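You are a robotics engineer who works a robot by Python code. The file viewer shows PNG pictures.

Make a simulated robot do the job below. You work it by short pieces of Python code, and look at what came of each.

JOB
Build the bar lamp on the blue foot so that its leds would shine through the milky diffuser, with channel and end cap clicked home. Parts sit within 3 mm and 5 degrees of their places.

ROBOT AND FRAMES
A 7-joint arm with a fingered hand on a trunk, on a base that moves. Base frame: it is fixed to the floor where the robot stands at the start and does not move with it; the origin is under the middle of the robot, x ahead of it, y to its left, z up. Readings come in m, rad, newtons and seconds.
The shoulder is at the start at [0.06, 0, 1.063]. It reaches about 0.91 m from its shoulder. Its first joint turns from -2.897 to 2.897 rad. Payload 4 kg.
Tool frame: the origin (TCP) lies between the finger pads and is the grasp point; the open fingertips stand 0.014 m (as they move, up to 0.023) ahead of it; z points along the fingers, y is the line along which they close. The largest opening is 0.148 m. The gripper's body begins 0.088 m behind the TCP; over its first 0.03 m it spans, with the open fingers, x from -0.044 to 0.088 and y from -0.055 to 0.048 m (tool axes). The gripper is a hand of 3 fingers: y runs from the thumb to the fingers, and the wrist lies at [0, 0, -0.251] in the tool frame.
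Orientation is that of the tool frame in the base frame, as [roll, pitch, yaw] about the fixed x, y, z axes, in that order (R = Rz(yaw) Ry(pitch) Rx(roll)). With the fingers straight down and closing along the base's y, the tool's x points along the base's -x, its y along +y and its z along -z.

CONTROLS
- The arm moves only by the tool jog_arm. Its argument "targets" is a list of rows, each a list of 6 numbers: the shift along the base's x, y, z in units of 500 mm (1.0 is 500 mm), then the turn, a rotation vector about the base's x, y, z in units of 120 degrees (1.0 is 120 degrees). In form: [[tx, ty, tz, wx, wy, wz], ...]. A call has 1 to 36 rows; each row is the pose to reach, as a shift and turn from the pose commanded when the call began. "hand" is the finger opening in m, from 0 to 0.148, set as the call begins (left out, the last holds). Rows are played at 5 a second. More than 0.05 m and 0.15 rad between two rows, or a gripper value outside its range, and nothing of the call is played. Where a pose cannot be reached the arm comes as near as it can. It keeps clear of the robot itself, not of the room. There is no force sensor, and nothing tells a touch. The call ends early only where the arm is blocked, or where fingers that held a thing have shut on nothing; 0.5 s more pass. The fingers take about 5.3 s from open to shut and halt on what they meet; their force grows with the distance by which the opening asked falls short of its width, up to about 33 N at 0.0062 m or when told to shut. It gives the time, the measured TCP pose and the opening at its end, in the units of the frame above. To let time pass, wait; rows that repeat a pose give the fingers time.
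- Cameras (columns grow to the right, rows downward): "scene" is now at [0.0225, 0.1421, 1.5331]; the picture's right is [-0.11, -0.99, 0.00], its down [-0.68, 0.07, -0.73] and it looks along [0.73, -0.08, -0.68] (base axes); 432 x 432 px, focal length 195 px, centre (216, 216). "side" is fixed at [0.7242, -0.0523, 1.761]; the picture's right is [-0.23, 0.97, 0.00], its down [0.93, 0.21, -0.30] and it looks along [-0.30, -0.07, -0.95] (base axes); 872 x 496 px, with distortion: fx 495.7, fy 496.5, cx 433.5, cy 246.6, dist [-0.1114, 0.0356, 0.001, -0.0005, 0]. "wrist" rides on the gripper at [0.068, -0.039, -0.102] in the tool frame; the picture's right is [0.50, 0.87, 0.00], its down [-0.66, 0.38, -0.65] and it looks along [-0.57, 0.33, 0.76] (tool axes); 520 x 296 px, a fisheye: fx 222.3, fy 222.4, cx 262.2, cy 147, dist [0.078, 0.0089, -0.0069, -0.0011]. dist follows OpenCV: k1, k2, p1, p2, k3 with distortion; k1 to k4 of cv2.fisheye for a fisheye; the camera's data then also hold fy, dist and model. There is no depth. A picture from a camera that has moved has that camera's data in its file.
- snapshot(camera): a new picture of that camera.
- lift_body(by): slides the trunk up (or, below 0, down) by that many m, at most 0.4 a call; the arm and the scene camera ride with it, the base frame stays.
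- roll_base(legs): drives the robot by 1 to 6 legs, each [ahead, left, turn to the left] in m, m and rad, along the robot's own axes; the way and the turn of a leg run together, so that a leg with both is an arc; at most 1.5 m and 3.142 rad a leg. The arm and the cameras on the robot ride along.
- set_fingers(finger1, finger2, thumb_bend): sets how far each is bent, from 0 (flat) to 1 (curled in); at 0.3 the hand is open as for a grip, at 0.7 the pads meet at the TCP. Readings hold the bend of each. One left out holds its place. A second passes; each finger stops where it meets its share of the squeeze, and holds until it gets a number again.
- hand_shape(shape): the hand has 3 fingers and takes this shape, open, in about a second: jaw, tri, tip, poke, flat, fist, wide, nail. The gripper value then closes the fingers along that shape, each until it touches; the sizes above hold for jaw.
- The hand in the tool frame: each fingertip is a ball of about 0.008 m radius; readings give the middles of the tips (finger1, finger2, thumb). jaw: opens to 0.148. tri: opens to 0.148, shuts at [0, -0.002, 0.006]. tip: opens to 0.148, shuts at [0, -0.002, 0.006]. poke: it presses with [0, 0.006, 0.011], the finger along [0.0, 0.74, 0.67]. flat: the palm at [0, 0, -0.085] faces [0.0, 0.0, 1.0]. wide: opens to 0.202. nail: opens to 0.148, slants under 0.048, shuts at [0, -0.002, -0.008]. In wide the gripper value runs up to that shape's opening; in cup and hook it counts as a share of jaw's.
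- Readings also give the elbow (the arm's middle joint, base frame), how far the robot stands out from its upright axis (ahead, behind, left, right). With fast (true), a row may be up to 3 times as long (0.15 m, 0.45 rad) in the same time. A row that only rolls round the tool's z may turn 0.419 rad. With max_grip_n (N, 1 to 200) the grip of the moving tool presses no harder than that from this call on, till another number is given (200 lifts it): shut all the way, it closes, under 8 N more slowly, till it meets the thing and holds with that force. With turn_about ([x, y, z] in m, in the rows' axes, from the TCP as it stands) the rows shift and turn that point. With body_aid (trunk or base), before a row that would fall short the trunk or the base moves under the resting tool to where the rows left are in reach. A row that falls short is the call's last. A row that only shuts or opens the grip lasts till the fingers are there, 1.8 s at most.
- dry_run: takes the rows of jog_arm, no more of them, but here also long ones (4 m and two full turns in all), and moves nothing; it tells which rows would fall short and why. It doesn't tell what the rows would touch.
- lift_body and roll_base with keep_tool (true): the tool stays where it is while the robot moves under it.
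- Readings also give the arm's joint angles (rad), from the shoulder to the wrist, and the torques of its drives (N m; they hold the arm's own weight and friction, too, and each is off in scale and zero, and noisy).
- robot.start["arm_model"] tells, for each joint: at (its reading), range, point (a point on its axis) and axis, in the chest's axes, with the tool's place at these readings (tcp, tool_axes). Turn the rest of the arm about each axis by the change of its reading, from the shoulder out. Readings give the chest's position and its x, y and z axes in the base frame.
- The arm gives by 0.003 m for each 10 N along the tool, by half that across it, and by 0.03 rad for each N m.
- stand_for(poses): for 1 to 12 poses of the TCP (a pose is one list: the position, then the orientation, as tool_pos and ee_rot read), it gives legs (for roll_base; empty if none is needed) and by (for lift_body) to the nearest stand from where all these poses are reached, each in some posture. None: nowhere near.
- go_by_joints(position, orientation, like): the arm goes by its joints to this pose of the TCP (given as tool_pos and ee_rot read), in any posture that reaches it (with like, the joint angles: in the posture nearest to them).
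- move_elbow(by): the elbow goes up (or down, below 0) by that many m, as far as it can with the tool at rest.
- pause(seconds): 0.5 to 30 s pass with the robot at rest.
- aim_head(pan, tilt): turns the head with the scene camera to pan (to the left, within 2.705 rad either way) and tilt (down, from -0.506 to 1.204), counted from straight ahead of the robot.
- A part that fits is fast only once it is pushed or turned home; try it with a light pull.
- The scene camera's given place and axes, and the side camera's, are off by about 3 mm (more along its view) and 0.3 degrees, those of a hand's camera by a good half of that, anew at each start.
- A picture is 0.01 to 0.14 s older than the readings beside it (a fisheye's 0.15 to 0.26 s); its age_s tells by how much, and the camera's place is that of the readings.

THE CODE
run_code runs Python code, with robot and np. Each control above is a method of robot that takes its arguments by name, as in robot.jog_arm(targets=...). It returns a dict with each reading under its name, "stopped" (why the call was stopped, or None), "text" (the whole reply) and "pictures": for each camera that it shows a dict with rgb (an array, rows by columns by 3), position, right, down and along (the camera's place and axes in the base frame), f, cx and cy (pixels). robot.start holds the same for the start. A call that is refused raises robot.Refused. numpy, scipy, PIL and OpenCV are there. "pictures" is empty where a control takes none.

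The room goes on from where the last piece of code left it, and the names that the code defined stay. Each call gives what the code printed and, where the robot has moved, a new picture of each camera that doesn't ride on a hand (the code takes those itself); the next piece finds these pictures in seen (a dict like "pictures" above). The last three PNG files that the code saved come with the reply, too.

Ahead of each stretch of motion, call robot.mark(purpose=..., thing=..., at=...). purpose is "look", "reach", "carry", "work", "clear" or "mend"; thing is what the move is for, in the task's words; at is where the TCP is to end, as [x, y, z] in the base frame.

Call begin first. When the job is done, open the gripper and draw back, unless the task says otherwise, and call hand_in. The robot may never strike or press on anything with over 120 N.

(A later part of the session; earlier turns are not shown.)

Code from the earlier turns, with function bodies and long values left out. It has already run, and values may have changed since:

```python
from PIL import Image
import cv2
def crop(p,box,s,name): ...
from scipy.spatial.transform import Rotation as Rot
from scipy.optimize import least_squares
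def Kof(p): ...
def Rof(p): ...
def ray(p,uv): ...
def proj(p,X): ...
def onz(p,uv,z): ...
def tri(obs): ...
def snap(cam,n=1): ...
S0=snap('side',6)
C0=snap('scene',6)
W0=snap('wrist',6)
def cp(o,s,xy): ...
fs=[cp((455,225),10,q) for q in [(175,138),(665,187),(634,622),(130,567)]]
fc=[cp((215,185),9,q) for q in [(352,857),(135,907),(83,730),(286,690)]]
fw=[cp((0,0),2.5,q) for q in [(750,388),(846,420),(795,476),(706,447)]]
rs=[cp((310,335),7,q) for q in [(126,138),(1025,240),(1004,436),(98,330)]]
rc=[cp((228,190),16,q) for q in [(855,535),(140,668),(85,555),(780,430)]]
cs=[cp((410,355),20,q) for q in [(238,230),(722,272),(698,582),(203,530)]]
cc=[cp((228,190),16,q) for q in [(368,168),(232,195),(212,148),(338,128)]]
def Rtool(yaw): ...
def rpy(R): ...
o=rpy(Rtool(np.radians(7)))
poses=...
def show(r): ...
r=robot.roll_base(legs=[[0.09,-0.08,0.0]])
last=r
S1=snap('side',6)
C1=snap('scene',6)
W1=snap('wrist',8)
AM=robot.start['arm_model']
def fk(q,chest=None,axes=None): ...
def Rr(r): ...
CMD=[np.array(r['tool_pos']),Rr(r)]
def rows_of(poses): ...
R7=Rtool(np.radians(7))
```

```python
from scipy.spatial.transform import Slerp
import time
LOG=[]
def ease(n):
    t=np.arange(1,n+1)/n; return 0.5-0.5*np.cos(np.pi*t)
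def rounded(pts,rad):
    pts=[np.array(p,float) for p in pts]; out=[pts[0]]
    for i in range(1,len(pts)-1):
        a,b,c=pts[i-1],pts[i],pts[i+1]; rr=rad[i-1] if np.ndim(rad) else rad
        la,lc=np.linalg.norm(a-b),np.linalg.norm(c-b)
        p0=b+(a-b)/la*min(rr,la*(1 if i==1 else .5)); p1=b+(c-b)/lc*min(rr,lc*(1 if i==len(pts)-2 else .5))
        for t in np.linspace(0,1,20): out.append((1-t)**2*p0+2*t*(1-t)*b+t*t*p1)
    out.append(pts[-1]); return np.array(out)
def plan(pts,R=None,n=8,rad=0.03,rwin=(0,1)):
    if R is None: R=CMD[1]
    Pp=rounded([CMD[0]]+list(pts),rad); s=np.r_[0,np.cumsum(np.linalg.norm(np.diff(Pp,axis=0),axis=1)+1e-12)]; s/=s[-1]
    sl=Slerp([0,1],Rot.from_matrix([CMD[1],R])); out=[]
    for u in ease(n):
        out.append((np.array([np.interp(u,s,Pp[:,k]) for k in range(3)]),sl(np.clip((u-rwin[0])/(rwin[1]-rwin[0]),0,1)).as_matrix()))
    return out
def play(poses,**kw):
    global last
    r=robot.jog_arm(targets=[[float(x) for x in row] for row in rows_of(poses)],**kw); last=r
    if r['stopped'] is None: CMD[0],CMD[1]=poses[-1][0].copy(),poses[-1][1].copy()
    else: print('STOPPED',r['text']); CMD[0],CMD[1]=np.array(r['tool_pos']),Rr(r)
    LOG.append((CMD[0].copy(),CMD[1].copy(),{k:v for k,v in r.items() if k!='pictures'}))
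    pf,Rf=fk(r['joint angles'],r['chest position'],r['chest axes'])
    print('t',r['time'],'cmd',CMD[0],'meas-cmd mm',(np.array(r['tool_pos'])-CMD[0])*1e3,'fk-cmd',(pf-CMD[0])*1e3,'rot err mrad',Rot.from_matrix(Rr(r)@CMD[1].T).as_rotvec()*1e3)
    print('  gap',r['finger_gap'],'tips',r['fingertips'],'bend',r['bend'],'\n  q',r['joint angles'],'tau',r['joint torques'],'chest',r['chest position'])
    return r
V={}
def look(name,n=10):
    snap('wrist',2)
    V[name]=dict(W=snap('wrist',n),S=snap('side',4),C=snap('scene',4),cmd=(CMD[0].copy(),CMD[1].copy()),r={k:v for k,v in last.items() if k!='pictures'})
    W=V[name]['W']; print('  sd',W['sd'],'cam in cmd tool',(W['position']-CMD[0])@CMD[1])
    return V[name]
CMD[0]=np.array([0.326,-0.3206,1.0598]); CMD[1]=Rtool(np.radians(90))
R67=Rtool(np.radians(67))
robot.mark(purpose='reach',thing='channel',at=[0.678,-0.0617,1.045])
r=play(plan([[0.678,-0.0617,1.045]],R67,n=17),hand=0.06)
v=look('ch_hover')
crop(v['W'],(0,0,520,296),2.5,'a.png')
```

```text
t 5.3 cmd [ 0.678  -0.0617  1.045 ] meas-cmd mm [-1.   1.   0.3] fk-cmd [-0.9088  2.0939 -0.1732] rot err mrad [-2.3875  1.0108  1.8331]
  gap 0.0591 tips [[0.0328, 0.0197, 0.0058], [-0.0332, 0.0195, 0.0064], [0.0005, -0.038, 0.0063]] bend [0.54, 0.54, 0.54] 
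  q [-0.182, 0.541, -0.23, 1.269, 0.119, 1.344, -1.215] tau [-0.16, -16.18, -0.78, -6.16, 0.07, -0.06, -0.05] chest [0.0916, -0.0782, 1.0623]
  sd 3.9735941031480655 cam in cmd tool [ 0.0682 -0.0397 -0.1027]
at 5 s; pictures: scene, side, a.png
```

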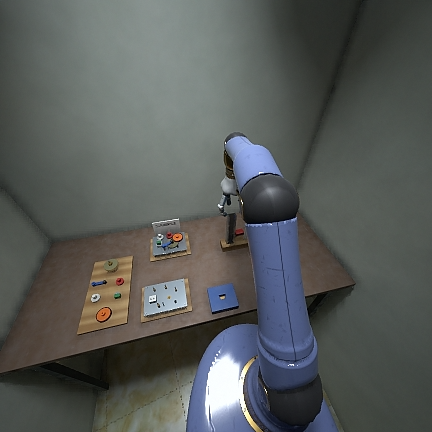

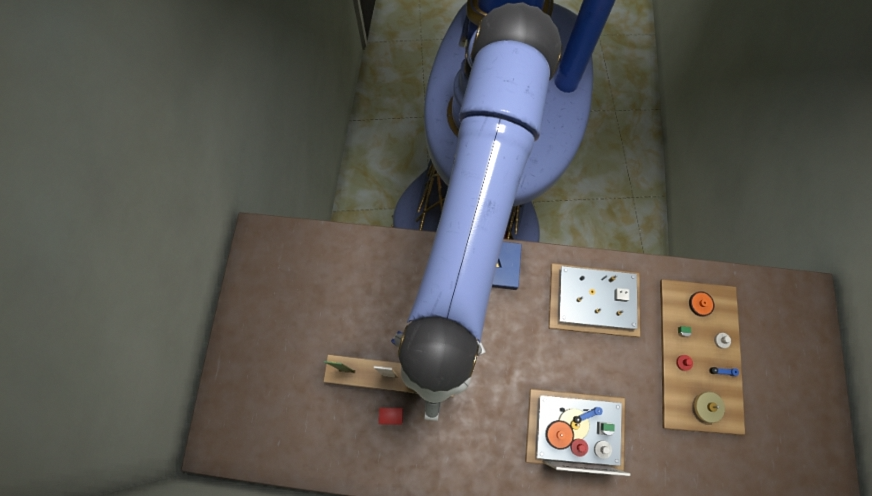

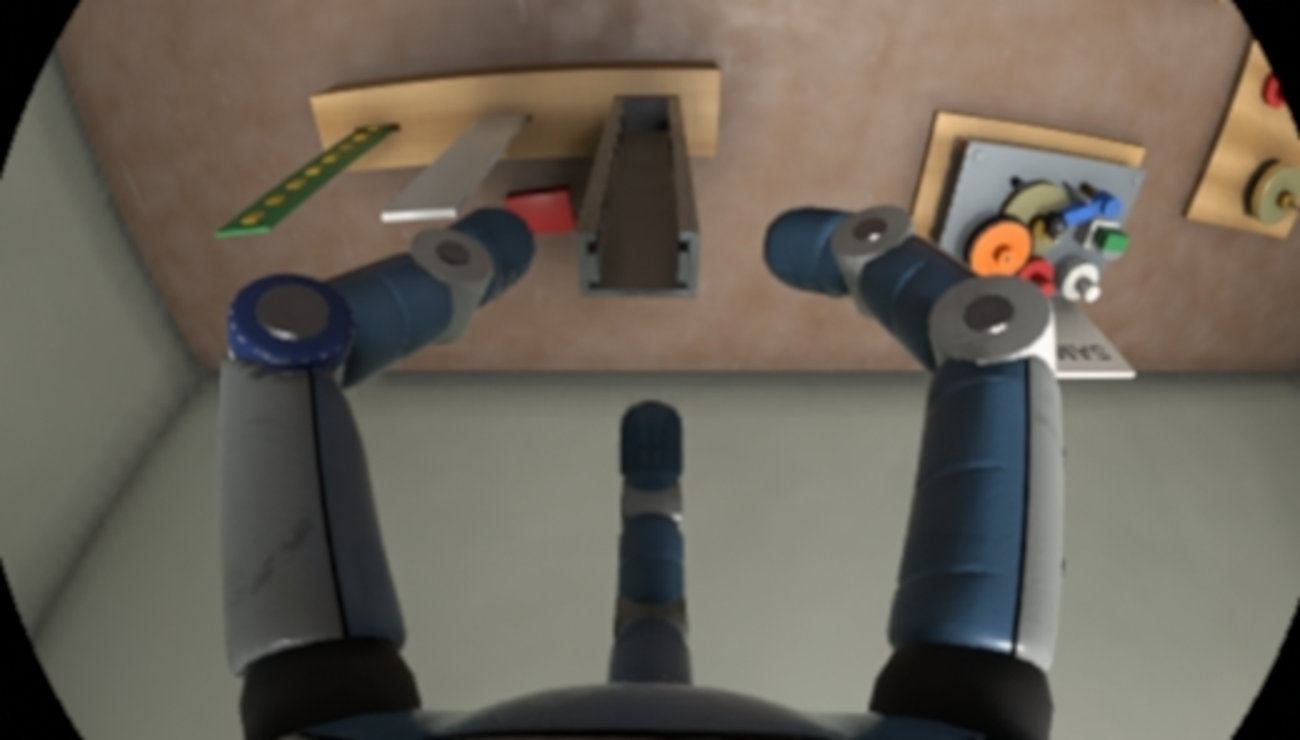

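```python
t=time.time();v['W']=snap('wrist',40);print(time.time()-t,v['W']['sd'])
def zoom(p,box,s,name,gam=0.7,lines=None,pts=None,sharp=0,gain=1):
    a=p['rgbf'].astype(np.float32)
    if sharp: a=a+sharp*(a-cv2.GaussianBlur(a,(0,0),1.0))
    a=a[box[1]:box[3],box[0]:box[2]]
    a=cv2.resize(a,None,fx=s,fy=s,interpolation=cv2.INTER_CUBIC)
    a=np.ascontiguousarray((np.clip(a*gain/255,0,1)**gam*255).astype(np.uint8))
    f=lambda X:((proj(p,X)+0.5-box[:2])*s-0.5)
    for L in (lines or []):
        col=(255,0,0)
        if isinstance(L,tuple): L,col=L
        L=np.array(L); Q=np.concatenate([np.linspace(L[i],L[i+1],8) for i in range(len(L)-1)])
        cv2.polylines(a,[np.round(f(Q)*16).astype(np.int32)],False,col,1,cv2.LINE_AA,4)
    if pts is not None:
        for q in f(pts): cv2.circle(a,tuple(int(round(x)) for x in q),3,(0,255,0),-1)
    Image.fromarray(a).save(name)
zoom(v['W'],(225,80,287,125),18,'a.png',sharp=1.2,gain=1.6)
zoom(v['W'],(230,18,295,70),16,'b.png',sharp=1.2,gain=1.3)
zoom(v['W'],(80,30,240,105),8,'c.png',sharp=1.2)
```

```text
7.416205883026123 5.473041790119868
at 5 s; pictures: a.png, b.png, c.png
```

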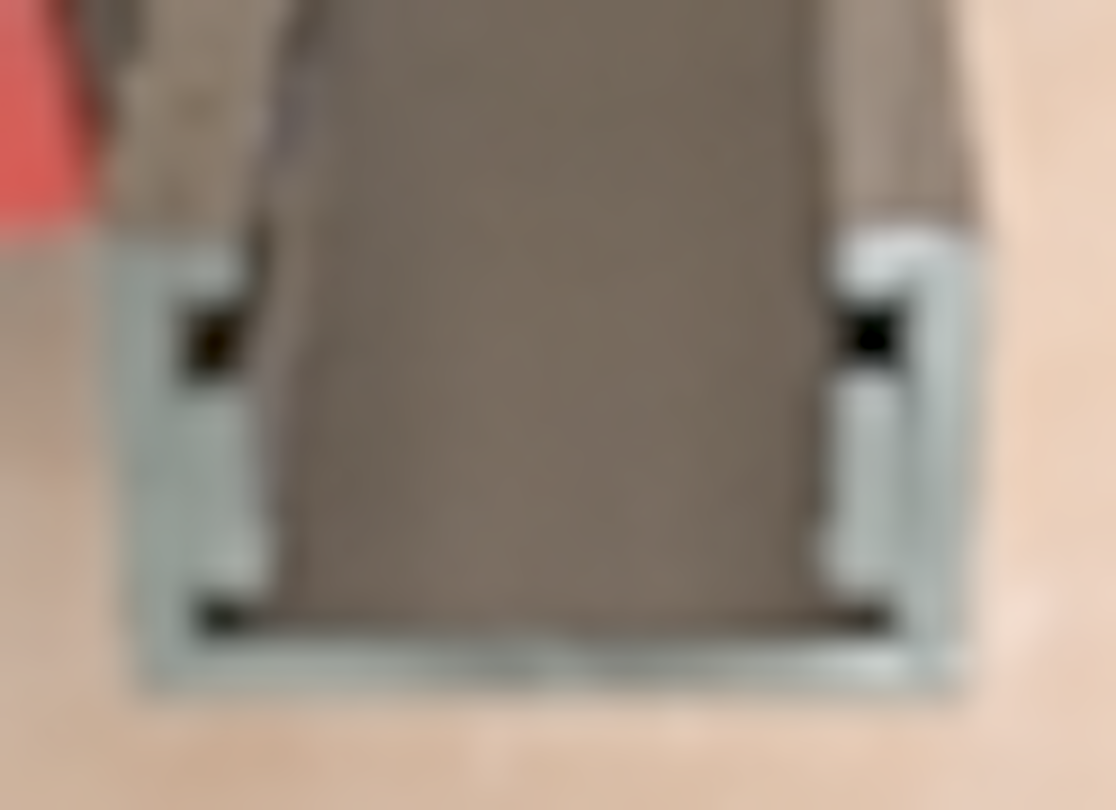

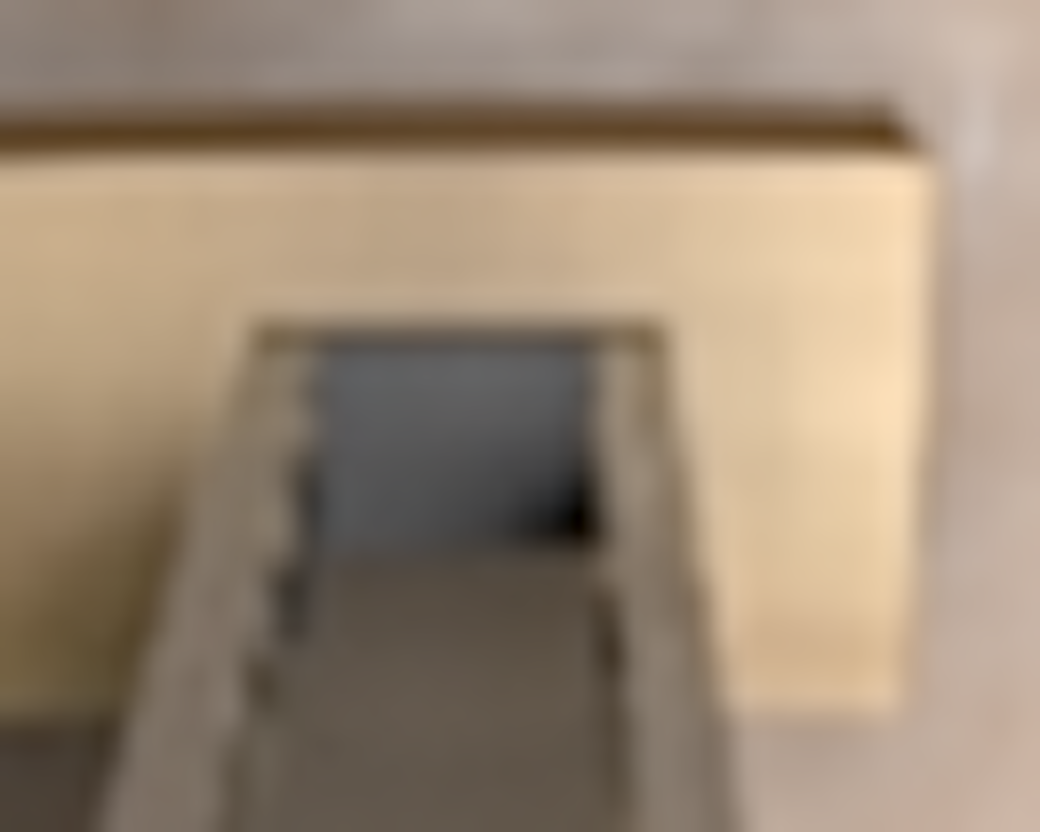

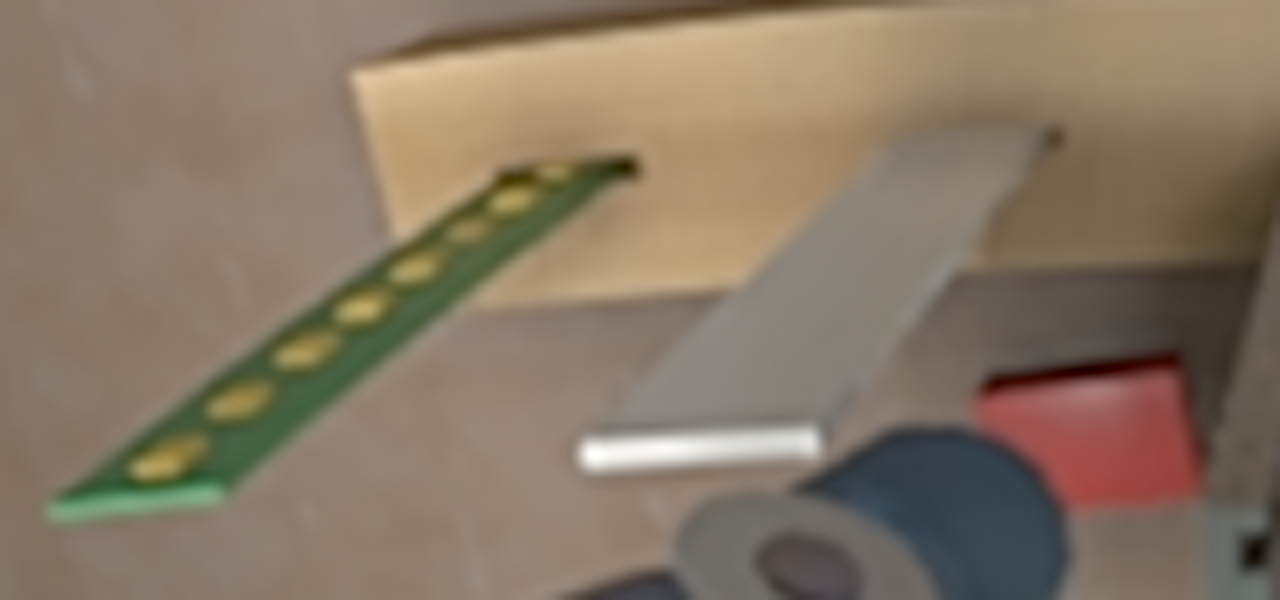

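```python
W2=V['ch_hover']['W']
cw=[cp((225,80),18,q) for q in [(100,232),(985,225),(962,692),(138,695)]]
for a,b,c in zip(cs,cc,cw): print('chan',tri([(S0,a),(W2,c)]))
for z in (0.995,1.0):
    X=onz(W2,cw,z); print(z,X.mean(0),np.linalg.norm(X-np.roll(X,1,0),axis=1)*1e3,np.degrees(np.arctan2(X[0,0]-X[1,0],X[1,1]-X[0,1])),np.degrees(np.arctan2(X[3,0]-X[2,0],X[2,1]-X[3,1])))
rw=[cp((80,30),8,(352,74)),cp((230,18),16,(935,160)),cp((230,18),16,(905,712))]
for a,c in zip(rs,rw): print('rack',tri([(S0,a),(W2,c)]))
print('diff',tri([(S0,cp((310,335),7,(449,225))),(W2,cp((80,30),8,(580,455)))]),tri([(S0,cp((310,335),7,(573,238))),(W2,cp((80,30),8,(823,441)))]))
print('led',tri([(S0,cp((310,335),7,(100,188))),(W2,cp((80,30),8,(48,512)))]),tri([(S0,cp((310,335),7,(222,202))),(W2,cp((80,30),8,(230,491)))]))
print('cap',tri([(S0,cp((310,335),7,(484,510))),(W2,cp((80,30),8,(975,398)))]),tri([(S0,cp((310,335),7,(648,510))),(W2,cp((80,30),8,(1180,368)))]))
zoom(S0,(315,345,465,435),8,'a.png',gam=1)
zoom(C1,(215,205,280,255),16,'b.png')
zoom(C1,(200,278,245,320),20,'c.png')
```

```text
chan (array([ 0.6747, -0.0841,  1.0036]), [array([-1.11, -0.39]), array([2.41, 0.4 ])])
chan (array([ 0.6701, -0.0485,  1.0022]), [array([-1.48,  0.02]), array([ 3.06, -0.24])])
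chan (array([ 0.6927, -0.0454,  1.0019]), [array([-1.63, -0.01]), array([ 3.09, -0.18])])
chan (array([ 0.6967, -0.0815,  1.0036]), [array([-1.12, -0.35]), array([2.23, 0.29])])
0.995 [ 0.6883 -0.0667  0.995 ] [23.5504 37.3961 23.6218 37.6047] 7.463622378691089 7.351670225455617
1.0 [ 0.6854 -0.0669  1.    ] [22.7793 36.1716 22.8483 36.3733] 7.463622378690963 7.351670225455615
rack (array([ 0.6825, -0.2621,  0.8435]), [array([-0.3, -0.7]), array([0.69, 0.67])])
rack (array([ 0.6545, -0.0277,  0.8243]), [array([-0.99,  0.17]), array([ 1.31, -0.29])])
rack (array([ 0.7047, -0.0221,  0.8275]), [array([-0.86,  0.08]), array([ 1.06, -0.16])])
diff (array([ 0.6898, -0.1573,  0.9759]), [array([-0.93, -1.05]), array([2.14, 1.17])]) (array([ 0.6867, -0.1295,  0.9741]), [array([-0.78, -0.62]), array([1.65, 0.68])])
led (array([ 0.7002, -0.2347,  0.9764]), [array([-0.46, -0.98]), array([1.33, 1.01])]) (array([ 0.6971, -0.2073,  0.9745]), [array([-0.39, -0.67]), array([1.03, 0.71])])
cap (array([ 0.7528, -0.1504,  0.8168]), [array([-0.81, -0.51]), array([1.03, 0.35])]) (array([ 0.7432, -0.1089,  0.8147]), [array([-0.97, -0.39]), array([1.18, 0.24])])
at 5 s; pictures: a.png, b.png, c.png
```

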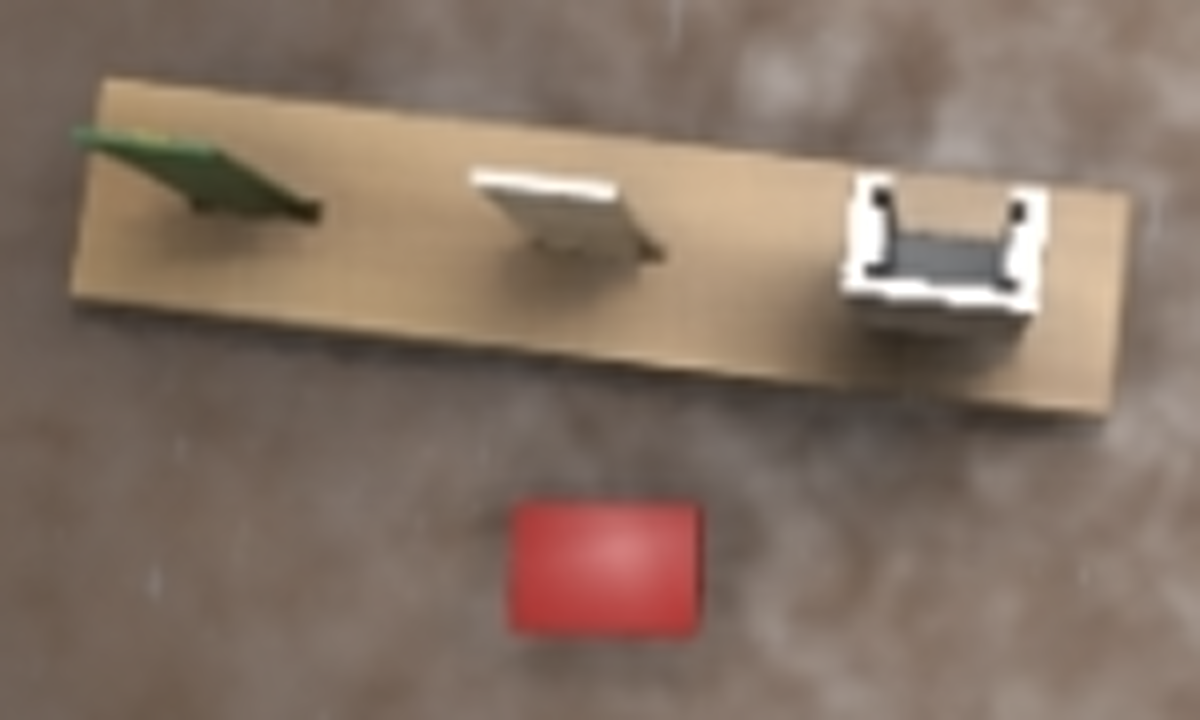

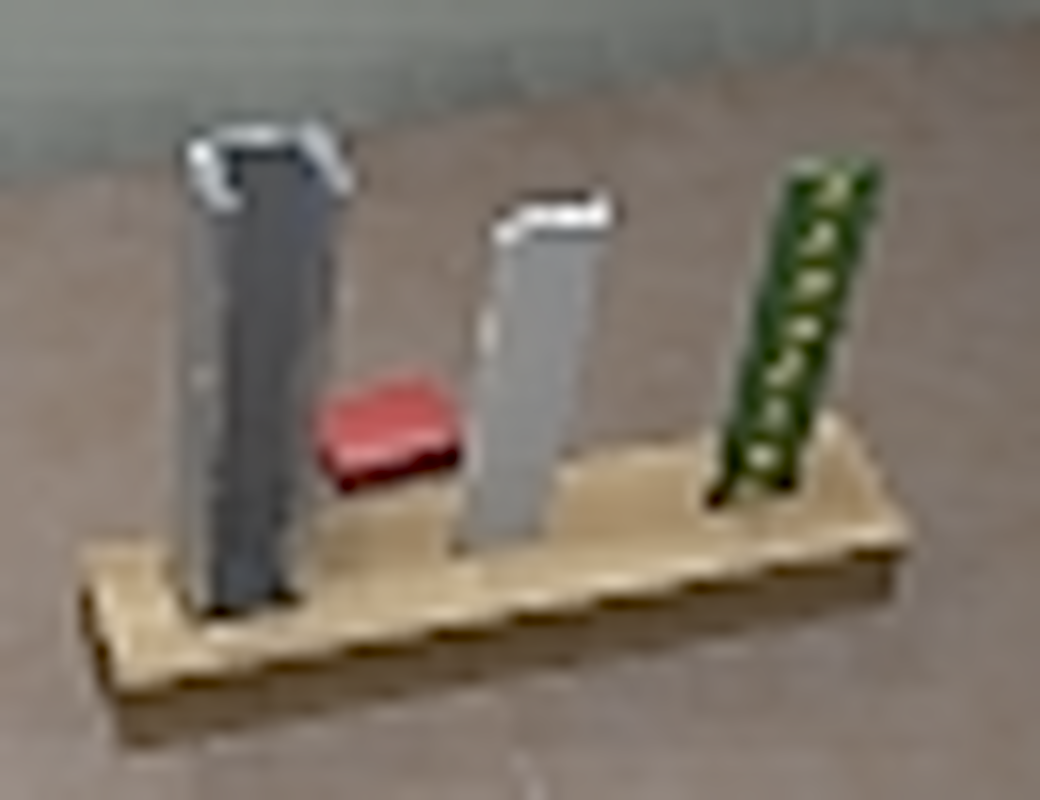

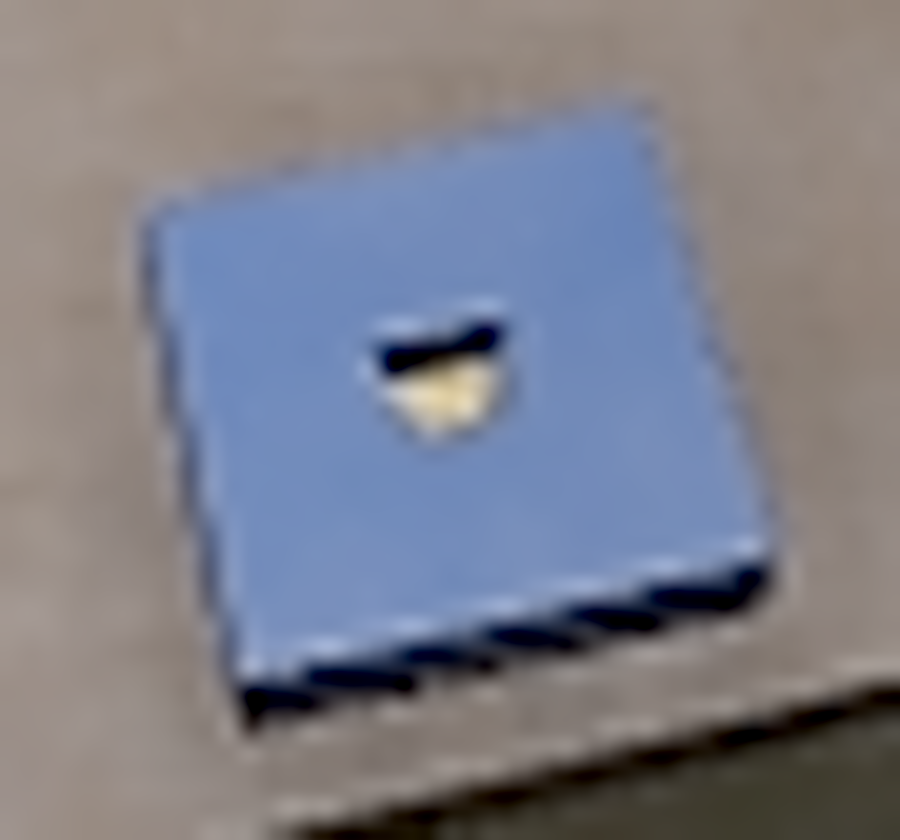

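```python
from scipy.ndimage import map_coordinates
WP=np.array([0.068,-0.0393,-0.1022])
al=np.array([-0.8660*0.6547,0.5*0.6547,0.7559]);ri=np.array([0.5,0.8660254,0]);al/=np.linalg.norm(al);WR=np.c_[ri,np.cross(al,ri),al]
def toolpose(v):
    r=v['r'];W=v['W']
    pf,Rf=fk(r['joint angles'],r['chest position'],r['chest axes'])
    R=Rot.from_matrix([Rr(r),Rof(W)@WR.T]).mean().as_matrix()
    return (np.array(r['tool_pos'])+W['position']-R@WP)/2,R
V['start']=dict(W=W0,S=S0,C=C0,r=robot.start)
V['rolled']=dict(W=W1,S=S1,C=C1,r=dict(tool_pos=[0.3253,-0.3202,1.0601],ee_rot=[3.141,0,3.14],fingertips=robot.start['fingertips'],**{'joint angles':robot.start['joint angles'],'chest position':[0.0923,-0.0797,1.0625],'chest axes':np.eye(3)}))
def setcam(p,pos,R):
    q=dict(p);q['position']=pos;q['right'],q['down'],q['along']=R.T;return q
def rv(x): return Rot.from_rotvec(x).as_matrix()
PAR={};PRI={}
def par(k,val,sig): PAR[k]=np.atleast_1d(np.array(val,float));PRI[k]=(PAR[k].copy(),np.ones(len(PAR[k]))*np.array(sig,float))
par('W',np.zeros(6),[.002]*3+[.004]*3);par('S',np.zeros(6),[.003,.003,.005]+[.006]*3);par('C',np.zeros(6),[.004]*3+[.006]*3)
def tool(P,n):
    v=V[n]
    if 'tp' not in v: v['tp']=toolpose(v); par('t_'+n,np.zeros(6),[.0004]*3+[.0007]*3); P['t_'+n]=PAR['t_'+n]
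    d=P['t_'+n]; return v['tp'][0]+d[:3],rv(d[3:])@v['tp'][1]
def campose(P,n,c):
    d=P[c]
    if c=='W':
        p,R=tool(P,n); return p+R@(WP+d[:3]),R@rv(d[3:])@WR
    q=V[n][c]
    if '_R' not in q: q['_R']=Rof(q)
    return q['position']+d[:3],rv(d[3:])@q['_R']
def cam(n,c): return setcam(V[n][c],*campose(PAR,n,c))
def camrays(p,uv): return ray(p,uv)@Rof(p)
def edge_search(p,uv,nrm,w,pol=None,tang=None):
    img=p['rgbf'];ts=np.arange(-w,w+1e-6,0.1);out=[];st=[]
    for q,n in zip(uv,nrm):
        tg=np.array([-n[1],n[0]]);G=0
        for o in (-0.7,0,0.7):
            def samp(t):
                xy=q+o*tg+np.outer(t,n); x0,y0=max(int(q[0])-9,0),max(int(q[1])-9,0); sub=img[y0:y0+20,x0:x0+20]
                return np.stack([map_coordinates(sub[...,k],[xy[:,1]-y0,xy[:,0]-x0],order=3,mode='nearest') for k in range(3)],1)
            G=G+samp(ts+0.6)-samp(ts-0.6)
        g=np.linalg.norm(G,axis=1) if pol is None else G@np.array(pol)
        i=np.argmax(g)
        if 0<i<len(ts)-1 and g[i]>9: out.append(q+ts[i]*n);st.append(g[i])
    return np.array(out).reshape(-1,2)
OBS={}
def add_edge(n,c,key,fn,w=2,rng=(0.12,0.88),pol=None,sig=0.3,N=None):
    p=cam(n,c);A,B=fn(PAR);L=np.linalg.norm(np.diff(proj(p,[A+(B-A)*rng[0],A+(B-A)*rng[1]]),axis=0))
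    t=np.linspace(*rng,N or int(np.clip(L/1.5,3,24)));X=A+np.outer(t,B-A);uv=proj(p,X);d=proj(p,X+(B-A)*1e-3)-uv;d/=np.linalg.norm(d,axis=1)[:,None]
    H,Wd=p['rgb'].shape[:2];ok=(uv[:,0]>3)&(uv[:,0]<Wd-4)&(uv[:,1]>3)&(uv[:,1]<H-4)
    e=edge_search(p,uv[ok],np.c_[-d[:,1],d[:,0]][ok],w,pol)
    if len(e)<2: OBS.pop((n,c,key),None);print('no edge',n,c,key);return
    OBS[(n,c,key)]=dict(t='e',fn=fn,uv=e,d=camrays(p,e),f=p['f'],sig=sig*np.sqrt(max(len(e)/3,1)),args=(rng,pol,sig,N))
def add_pt(n,c,key,fn,uv,sig=0.6):
    p=cam(n,c);OBS[(n,c,key)]=dict(t='p',fn=fn,uv=np.array([uv]),d=camrays(p,[uv]),f=p['f'],sig=sig)
def resid1(P,k,o,cache):
    if k[:2] not in cache: cache[k[:2]]=campose(P,*k[:2])
    c,R=cache[k[:2]];d=o['d']@R.T
    if o['t']=='e':
        A,B=o['fn'](P);n=np.cross(A-c,B-c);return d@n/np.linalg.norm(n)*o['f']
    if o['t']=='p':
        X=o['fn'](P)-c;return (X/np.linalg.norm(X)-d[0])*o['f']
    X,rad=o['fn'](P);X=X-c;D=np.linalg.norm(X);return (np.arccos(d@X/D)-np.arcsin(rad/D))*o['f']
def solve(free=None,sel=None,verbose=True,rep=0.6):
    free=free or list(PAR);obs={k:o for k,o in OBS.items() if sel is None or sel(k)}
    ix=np.cumsum([0]+[len(PAR[k]) for k in free]);mu=np.concatenate([PRI[k][0] for k in free]);sg=np.concatenate([PRI[k][1] for k in free])
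    def un(x):
        P=dict(PAR);y=mu+x*sg
        for i,k in enumerate(free):P[k]=y[ix[i]:ix[i+1]]
        return P
    def f(x):
        P=un(x);cache={};e=np.concatenate([(lambda e:np.sign(e)*np.sqrt(2*.5**2*(np.sqrt(1+(e/.5)**2)-1)))(resid1(P,k,o,cache))/o['sig'] for k,o in obs.items()]);return np.r_[e,x]
    s=least_squares(f,(np.concatenate([PAR[k] for k in free])-mu)/sg,max_nfev=25,diff_step=None,xtol=1e-5,ftol=1e-5);PAR.update(un(s.x))
    sd=np.sqrt(np.diag(np.linalg.inv(s.jac.T@s.jac)))*sg
    if verbose:
        for i,k in enumerate(free): print(k,np.round(PAR[k]*1e3,2),'+-',np.round(sd[ix[i]:ix[i+1]]*1e3,2))
        for k,o in obs.items():
            e=resid1(PAR,k,o,{})
            if np.sqrt((e**2).mean())>rep: print('  big',k,len(e),np.round(e.mean(),2),np.round(e.std(),2))
        print('cost',2*s.cost,len(obs))
def reedge(w=1.5,sel=None):
    for k,o in list(OBS.items()):
        if o['t']=='e' and (sel is None or sel(k)): rng,pol,sig,N=o['args'];add_edge(k[0],k[1],k[2],o['fn'],w,rng,pol,sig,N)
def Rz(a): c,s=np.cos(a),np.sin(a);return np.array([[c,-s,0],[s,c,0],[0,0,1.]])
SG=[(-1,-1),(-1,1),(1,1),(1,-1)]
def rect(key,i,dz=None):
    def f(P):
        x,y,z,a,dx,dy=P[key];return np.array([x,y,z if dz is None else P[dz][0]])+Rz(a)@[SG[i%4][0]*dx/2,SG[i%4][1]*dy/2,0]
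    return f
def seg(f,g): return lambda P:(f(P),g(P))
par('foot',[0.437,0.004,0.823,0.125,0.09,0.1],[.02,.02,.02,.1,.01,.01]);par('rack',[0.694,-0.141,0.832,0.125,0.05,0.236],[.02,.02,.02,.1,.01,.01])
par('ch0',[0.684,-0.064,1.002,0.128,0.0226,0.036],[.02,.02,.02,.1,.01,.01]);par('table',[0.8],[.02]);par('tipr',[0.008],[0.001])
fc1=[cp((200,278),20,q) for q in [(785,555),(235,690),(150,205),(645,92)]]
rc1=[cp((215,205),16,q) for q in [(912,535),(120,700),(85,550),(838,415)]]
fw1=[cp((0,0),2.5,q) for q in [(893,348),(969,383),(909,447),(834,418)]]
rw1=[cp((0,0),2.5,q) for q in [(515,472),(735,527)]]
for i in range(4):
    for n,c,L in (('start','S',fs),('start','C',fc),('start','W',fw),('rolled','C',fc1),('rolled','W',fw1)): add_pt(n,c,'pfoot%d'%i,rect('foot',i),L[i],1)
    for n,c,L in (('start','S',rs),('start','C',rc),('rolled','C',rc1),('ch_hover','W',rw),('rolled','W',rw1)):
        if i<len(L): add_pt(n,c,'prack%d'%i,rect('rack',i),L[i],1)
    for n,c,L in (('start','S',cs),('start','C',cc),('ch_hover','W',cw)): add_pt(n,c,'pch%d'%i,rect('ch0',i),L[i],1)
solve()
def circ(p,X,r):
    d=X-p['position'];D=np.linalg.norm(d);d/=D;a=np.cross(d,p['down']);a/=-np.linalg.norm(a);b=np.cross(d,a);t=np.linspace(0,2*np.pi,37)
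    return X+r*D/np.sqrt(D*D-r*r)*(np.outer(np.cos(t),a)+np.outer(np.sin(t),b))
def tipsw(n):
    p,R=tool(PAR,n);return np.array(V[n]['r']['fingertips'])@R.T+p
for n,fn in (('start','a.png'),('ch_hover','b.png')):
    p=cam(n,'W');zoom(p,(90,30,430,240),4,fn,lines=[circ(p,X,0.008) for X in tipsw(n)])
```

```text
W [-0.22  0.91  0.3  -1.56  0.15 -1.45] +- [1.76 1.73 1.87 3.33 3.52 2.97]
S [ 0.41 -0.52  0.51 -2.28 -0.6   1.62] +- [2.65 2.49 4.1  3.39 3.29 4.58]
C [-1.35 -1.39  0.82 -2.19  0.21 -3.59] +- [3.29 3.24 3.44 4.4  4.04 4.11]
foot [436.47   1.45 822.24 113.76  88.61  99.27] +- [ 2.2   2.45  3.   11.26  1.5   1.46]
rack [ 694.44 -144.66  833.48  126.04   49.89  239.35] +- [2.02 2.15 3.43 6.39 1.46 1.9 ]
ch0 [ 684.32  -65.22 1002.32  128.55   22.39   35.89] +- [ 1.9   1.8   3.05 17.66  0.81  0.88]
table [800.] +- [20.]
tipr [8.] +- [1.]
t_start [ 0.02 -0.04 -0.02 -0.06 -0.01 -0.05] +- [0.39 0.39 0.4  0.7  0.7  0.7 ]
t_rolled [-0.03  0.08  0.02  0.09  0.04  0.09] +- [0.39 0.39 0.39 0.69 0.7  0.69]
t_ch_hover [ 0.02 -0.01 -0.01 -0.01 -0.03 -0.  ] +- [0.4  0.39 0.4  0.7  0.7  0.7 ]
  big ('rolled', 'W', 'prack1') 3 -0.13 0.61
  big ('start', 'W', 'pfoot2') 3 -0.24 0.61
  big ('start', 'W', 'pfoot3') 3 0.75 0.63
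cost 13.746024924629802 49
at 5 s; pictures: a.png, b.png
```

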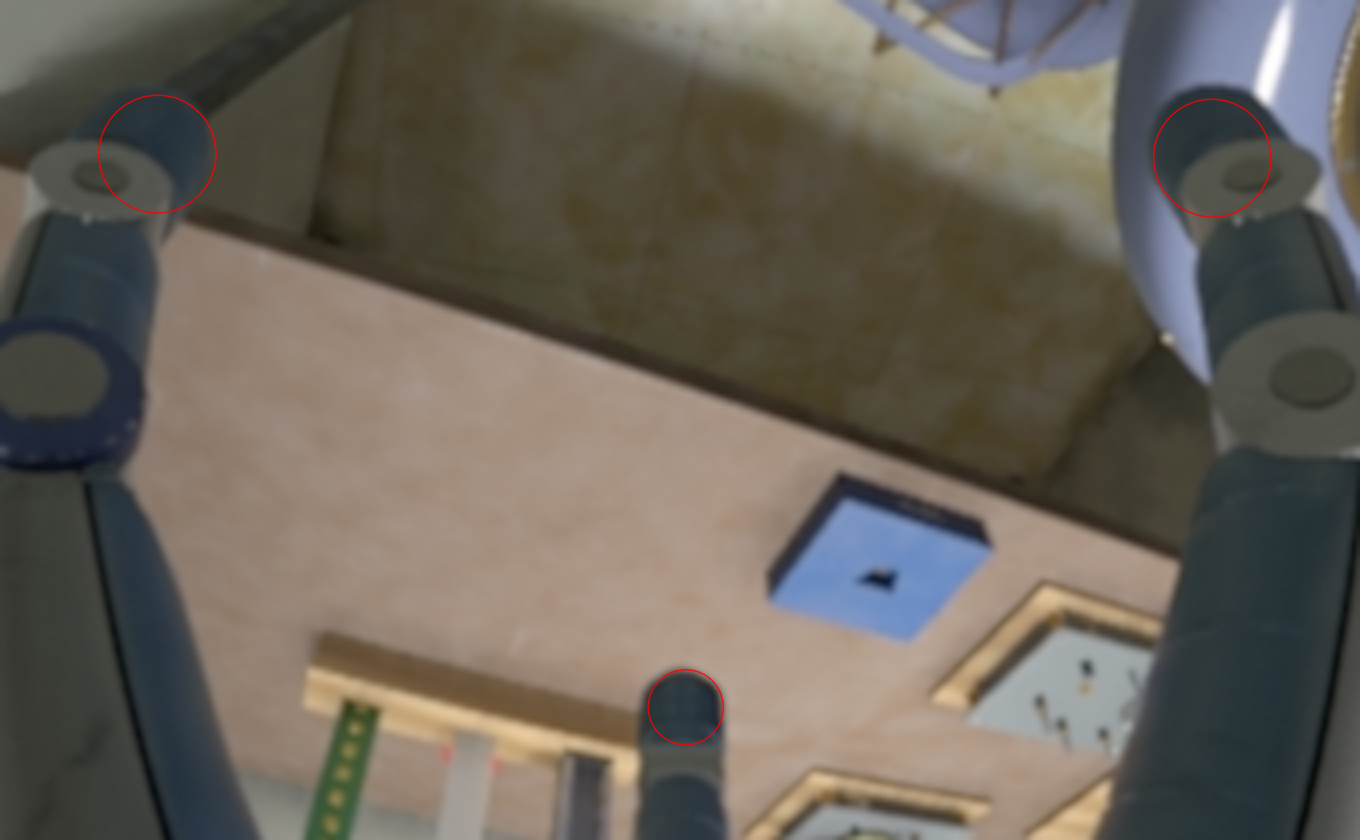

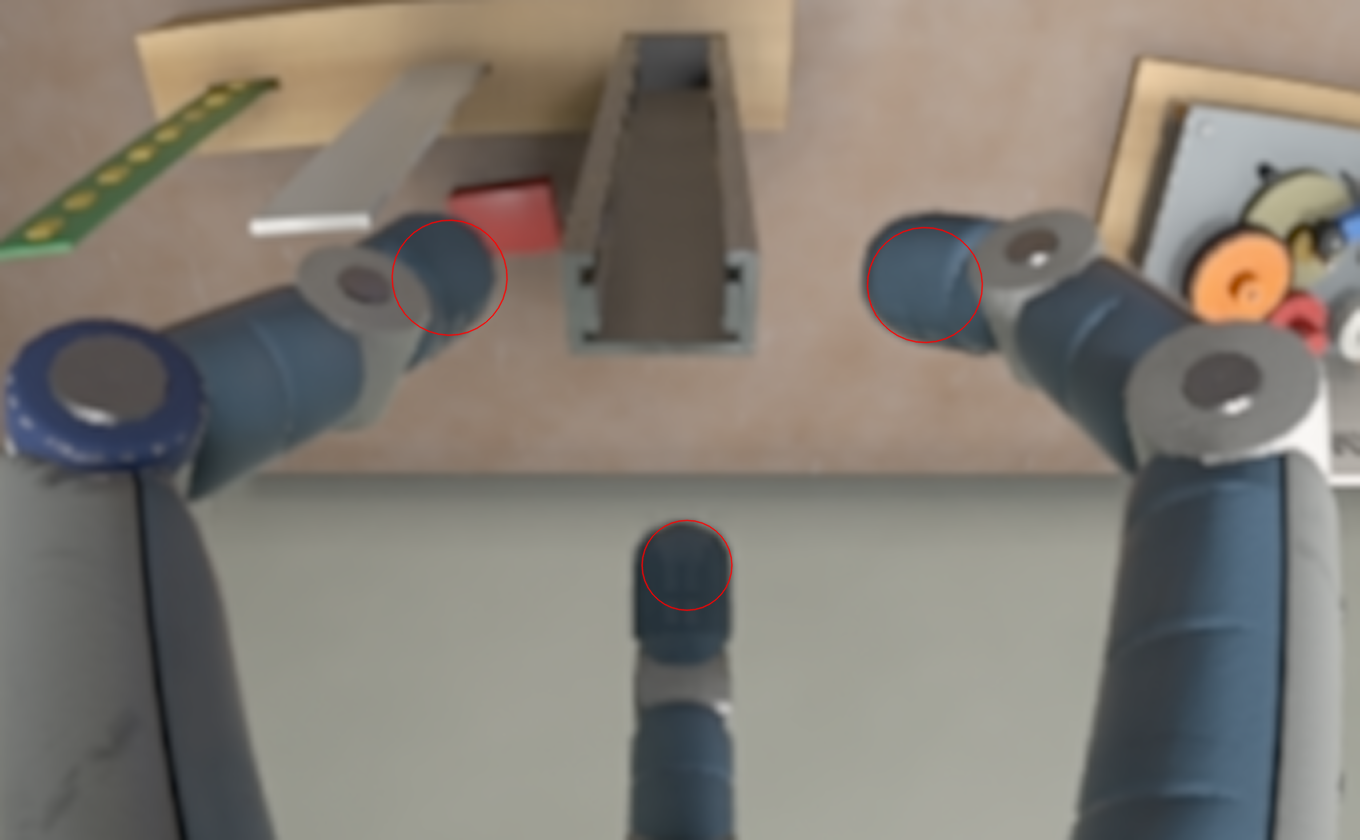

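```python
par('tipd',[0,0],[0.0005,0.0007]); par('tipr',[0.0085],[0.0005])
ANG=np.radians([30,150,270])
def add_tip(n,i,rad,arc):
    def fn(P):
        p,R=tool(P,n);rr=rad+P['tipd'][0];return p+R@[rr*np.cos(ANG[i]),rr*np.sin(ANG[i]),0.006+P['tipd'][1]],P['tipr'][0]
    p=cam(n,'W');X,r0=fn(PAR);c=proj(p,X)[0];uv=proj(p,circ(p,X,r0))[:-1];d=uv-c;a=np.degrees(np.arctan2(-d[:,1],d[:,0]))
    ok=((a-arc[0])%360)<(arc[1]-arc[0]);d/=np.linalg.norm(d,axis=1)[:,None]
    e=edge_search(p,uv[ok],d[ok],4.5,pol=[1,0.5,0]);OBS[(n,'W','tip%d'%i)]=dict(t='s',fn=fn,uv=e,d=camrays(p,e),f=p['f'],sig=0.5*np.sqrt(len(e)/2))
add_tip('start',0,0.0822,(75,210));add_tip('start',1,0.0822,(-5,185));add_tip('start',2,0.0822,(60,120));add_tip('rolled',2,0.0822,(-30,110))
add_tip('ch_hover',0,0.0381,(90,260));add_tip('ch_hover',1,0.0381,(-5,185));add_tip('ch_hover',2,0.0381,(-50,100))
def addrect(n,c,key,which,**kw):
    for i in which:
        if isinstance(i,tuple): add_edge(n,c,'%s_e%d_%.2f'%(key,i[0],i[1]),seg(rect(key,i[0]),rect(key,i[0]+1)),rng=i[1:],**kw)
        else: add_edge(n,c,'%s_e%d'%(key,i),seg(rect(key,i),rect(key,i+1)),**kw)
addrect('start','S','foot',range(4),pol=[-1,0.3,1.6]);addrect('start','S','rack',[(0,.05,.65),1,2,(3,.05,.55)],pol=[1,.5,0])
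for n in ('start','rolled'):
    addrect(n,'C','foot',range(4),pol=[-1,0.3,1.6]);addrect(n,'W','foot',range(4),pol=[-1,0.3,1.6],sig=0.5);addrect(n,'C','rack',[0,1,3],pol=[1,.5,0])
addrect('ch_hover','W','rack',[0,1,3,(2,.5,.75)],pol=[1,.5,-.7]);addrect('ch_hover','W','ch0',[1,2,3],sig=0.4)
solve();
def rectl(key): return [rect(key,i)(PAR) for i in range(5)]
p=cam('ch_hover','W');zoom(p,(110,15,350,195),5,'a.png',lines=[rectl('rack'),rectl('ch0')]+[circ(p,*OBS[('ch_hover','W','tip%d'%i)]['fn'](PAR)) for i in range(3)])
def ortho(p,c,R,half,res=0.00005):
    nx,ny=int(2*half[0]/res),int(2*half[1]/res)
    u,w=np.meshgrid((np.arange(nx)+.5)*res-half[0],(np.arange(ny)+.5)*res-half[1])
    X=c+u.reshape(-1,1)*R[0]+w.reshape(-1,1)*R[1]
    q=proj(p,X).astype(np.float32);return cv2.remap(p['rgbf'].astype(np.float32),q[:,0].reshape(ny,nx),q[:,1].reshape(ny,nx),cv2.INTER_CUBIC)
def orthosave(p,c,ax,half,name,res=0.00005,gain=1,gam=0.7,sharp=1.0,step=0.005):
    q=dict(p);a=p['rgbf'].astype(np.float32);q['rgbf']=a+sharp*(a-cv2.GaussianBlur(a,(0,0),1.0))
    a=ortho(q,np.array(c),ax,half,res);a=np.ascontiguousarray((np.clip(a*gain/255,0,1)**gam*255).astype(np.uint8))
    for i in np.arange(-int(half[0]/step),int(half[0]/step)+1):
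        for j in np.arange(-int(half[1]/step),int(half[1]/step)+1):
            x,y=int((i*step+half[0])/res),int((j*step+half[1])/res);cv2.drawMarker(a,(x,y),(255,0,0) if (i or j) else (0,255,0),cv2.MARKER_CROSS,7)
            if j==0: cv2.putText(a,'%d'%round(i*step*1e3),(x-8,14),0,0.45,(255,255,0))
            if i==0: cv2.putText(a,'%d'%round(j*step*1e3),(2,y+4),0,0.45,(255,255,0))
    if name: Image.fromarray(a).save(name)
    return a
A=Rz(PAR['ch0'][3]);orthosave(p,PAR['ch0'][:3],(A[:,1],A[:,0]),(0.025,0.018),'b.png',gain=1.6)
A=Rz(PAR['foot'][3]);_=orthosave(cam('start','S'),PAR['foot'][:3],(A[:,1],A[:,0]),(0.025,0.018),'c.png')
```

```text
W [-0.59  2.11  1.   -0.51  1.66 -1.8 ] +- [0.5  0.4  0.84 2.26 2.66 1.49]
S [ 0.6   0.06  4.87 -1.87 -0.31  3.93] +- [2.54 2.34 2.5  2.73 2.79 2.67]
C [-2.6  -1.18  2.94 -2.04  1.07 -2.77] +- [2.48 2.73 2.91 3.58 3.53 2.58]
foot [435.49   1.84 823.44 115.13  89.7   98.85] +- [0.94 1.03 1.36 5.89 0.42 0.44]
rack [ 694.41 -144.37  832.43  125.     50.09  240.43] +- [0.8  0.78 1.62 3.07 0.35 0.87]
ch0 [ 684.15  -64.45 1002.81  121.28   22.34   35.96] +- [ 1.06  0.45  1.8  14.24  0.65  0.46]
table [800.] +- [20.]
tipr [8.43] +- [0.2]
t_start [ 0.21 -0.02  0.07 -0.01 -0.18 -0.18] +- [0.38 0.38 0.38 0.68 0.68 0.68]
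t_rolled [-0.25  0.17 -0.05  0.02  0.22  0.33] +- [0.37 0.38 0.38 0.67 0.68 0.68]
t_ch_hover [ 0.06 -0.14 -0.08 -0.05 -0.04  0.03] +- [0.39 0.38 0.39 0.69 0.7  0.7 ]
tipd [0.48 0.07] +- [0.36 0.66]
  big ('start', 'W', 'pfoot0') 3 0.01 0.63
  big ('rolled', 'W', 'pfoot0') 3 0.61 0.16
  big ('rolled', 'W', 'pfoot1') 3 0.56 0.74
  big ('start', 'W', 'pfoot2') 3 0.09 0.61
  big ('start', 'W', 'pfoot3') 3 1.13 0.69
  big ('rolled', 'W', 'pfoot3') 3 0.68 0.46
  big ('start', 'W', 'tip2') 6 -0.02 1.19
cost 66.7231889281705 93
at 5 s; pictures: a.png, b.png, c.png
```

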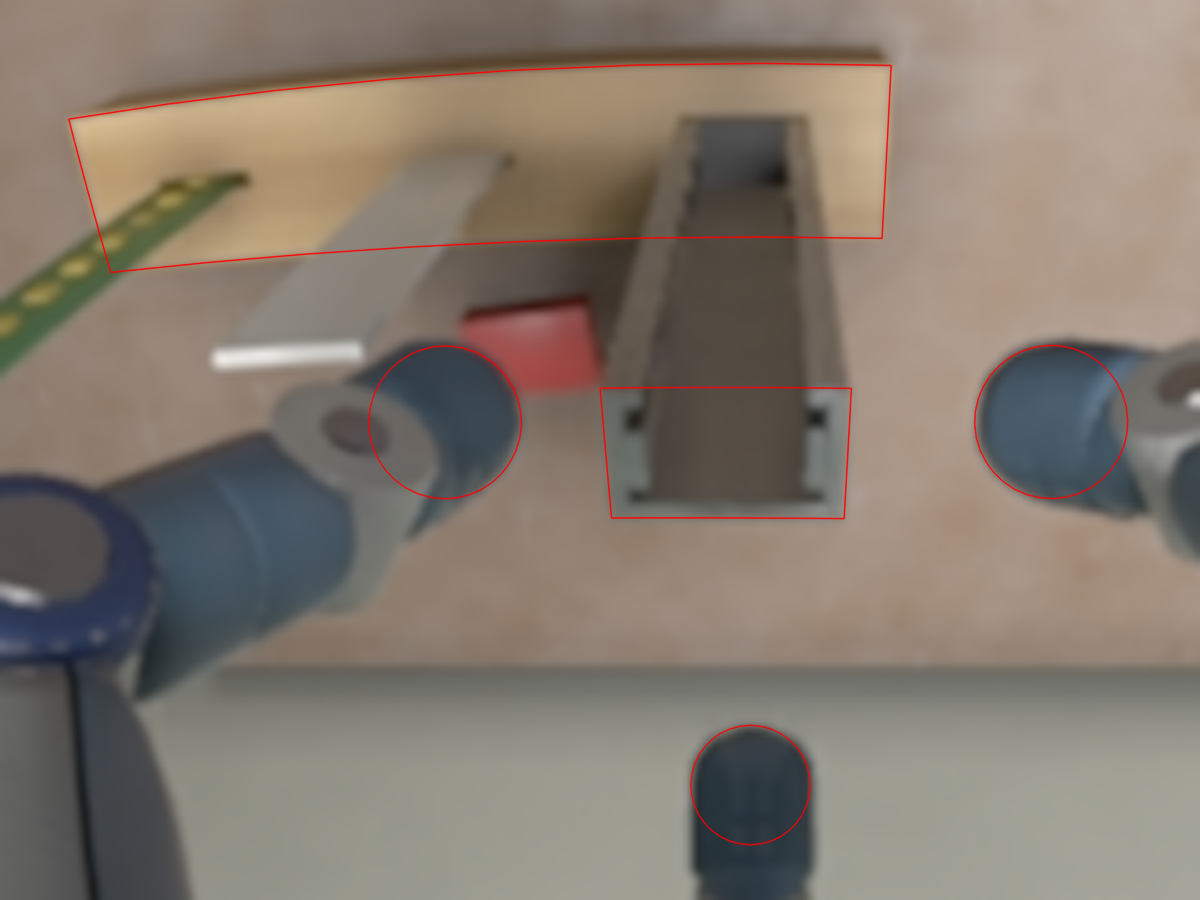

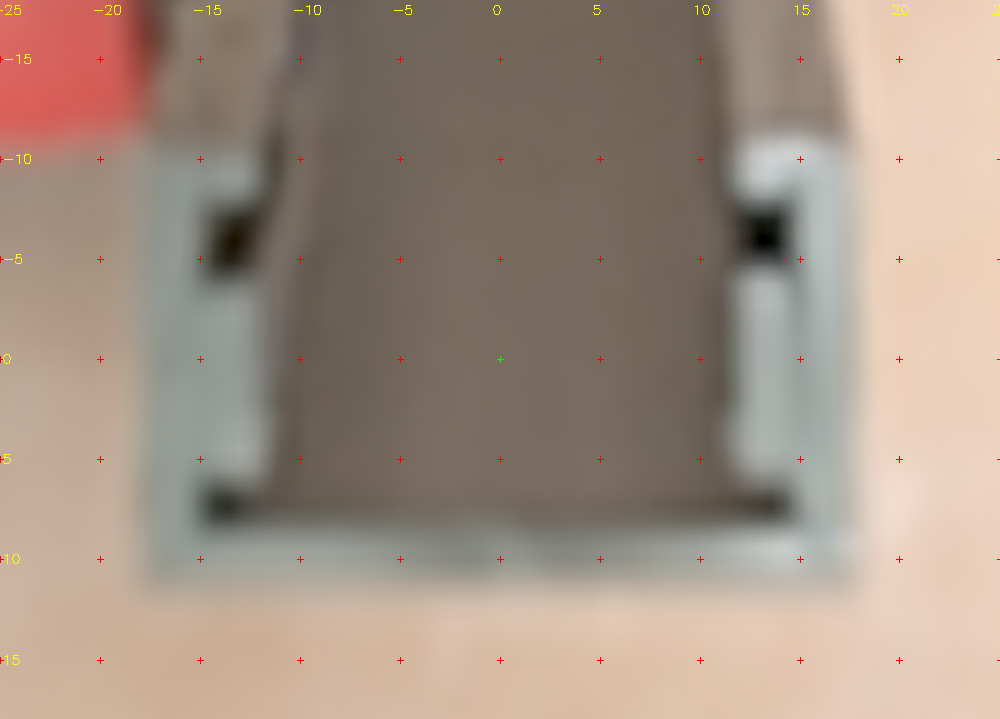

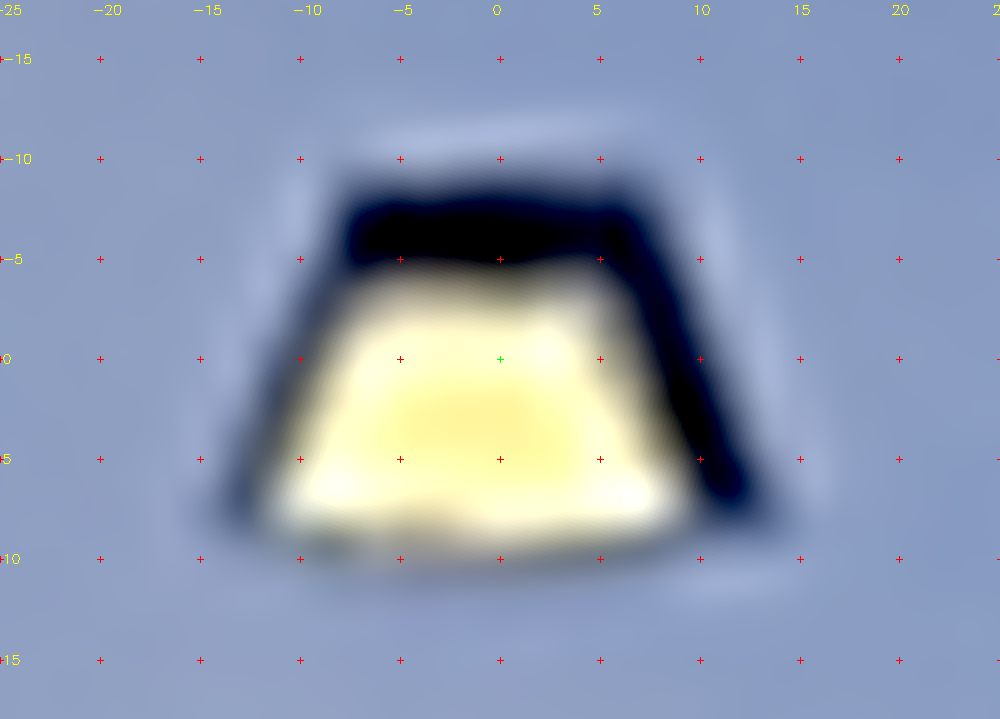

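```python
OBS.pop(('start','W','tip2'))
for k in [k for k in OBS if k[2].startswith('pfoot')]: OBS.pop(k)
OFF=tool(PAR,'ch_hover')[0]-CMD[0];print(OFF)
g=np.array([0.67835,-0.0652,0.992])
robot.mark(purpose='reach',thing='channel',at=list(g))
r=play(plan([g-OFF+[0,0,0.025],g-OFF],n=6),hand=0.046)
v=look('ch_pre',16)
zoom(v['W'],(140,15,380,195),5,'a.png')
r=play([(CMD[0],CMD[1])],hand=0.026)
v=look('ch_grip',16)
zoom(v['W'],(140,15,380,195),5,'b.png')
```

```text
[-0.0007  0.0002  0.0003]
t 6.9 cmd [ 0.6791 -0.0654  0.9917] meas-cmd mm [-0.1519  1.3778  1.2553] fk-cmd [-0.6347  1.3262  0.2187] rot err mrad [-2.7775  0.0872  3.8318]
  gap 0.0446 tips [[0.0267, 0.0158, 0.0061], [-0.0276, 0.0164, 0.0057], [-0.0002, -0.0308, 0.0056]] bend [0.57, 0.57, 0.58] 
  q [-0.171, 0.579, -0.218, 1.372, 0.124, 1.204, -1.229] tau [-0.29, -15.81, -0.87, -5.87, 0.01, -0.06, 0.0] chest [0.0914, -0.0782, 1.0623]
  sd 4.9740147185051775 cam in cmd tool [ 0.0674 -0.0385 -0.1023]
t 8.9 cmd [ 0.6791 -0.0654  0.9917] meas-cmd mm [-0.6519 -0.1222  0.5553] fk-cmd [-0.1435  0.7243  0.1005] rot err mrad [-0.935  -0.6907  3.8328]
  gap 0.0273 tips [[0.0099, 0.0022, 0.0013], [-0.0199, 0.0135, 0.0064], [0.0001, -0.0158, 0.0034]] bend [0.71, 0.62, 0.63] 
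  q [-0.169, 0.579, -0.218, 1.372, 0.126, 1.203, -1.23] tau [-0.52, -16.62, -1.08, -6.21, -0.09, 0.06, 0.03] chest [0.0916, -0.0782, 1.0623]
  sd 4.70750328046135 cam in cmd tool [ 0.0667 -0.0394 -0.1032]
at 9 s; pictures: scene, side, a.png, b.png
```

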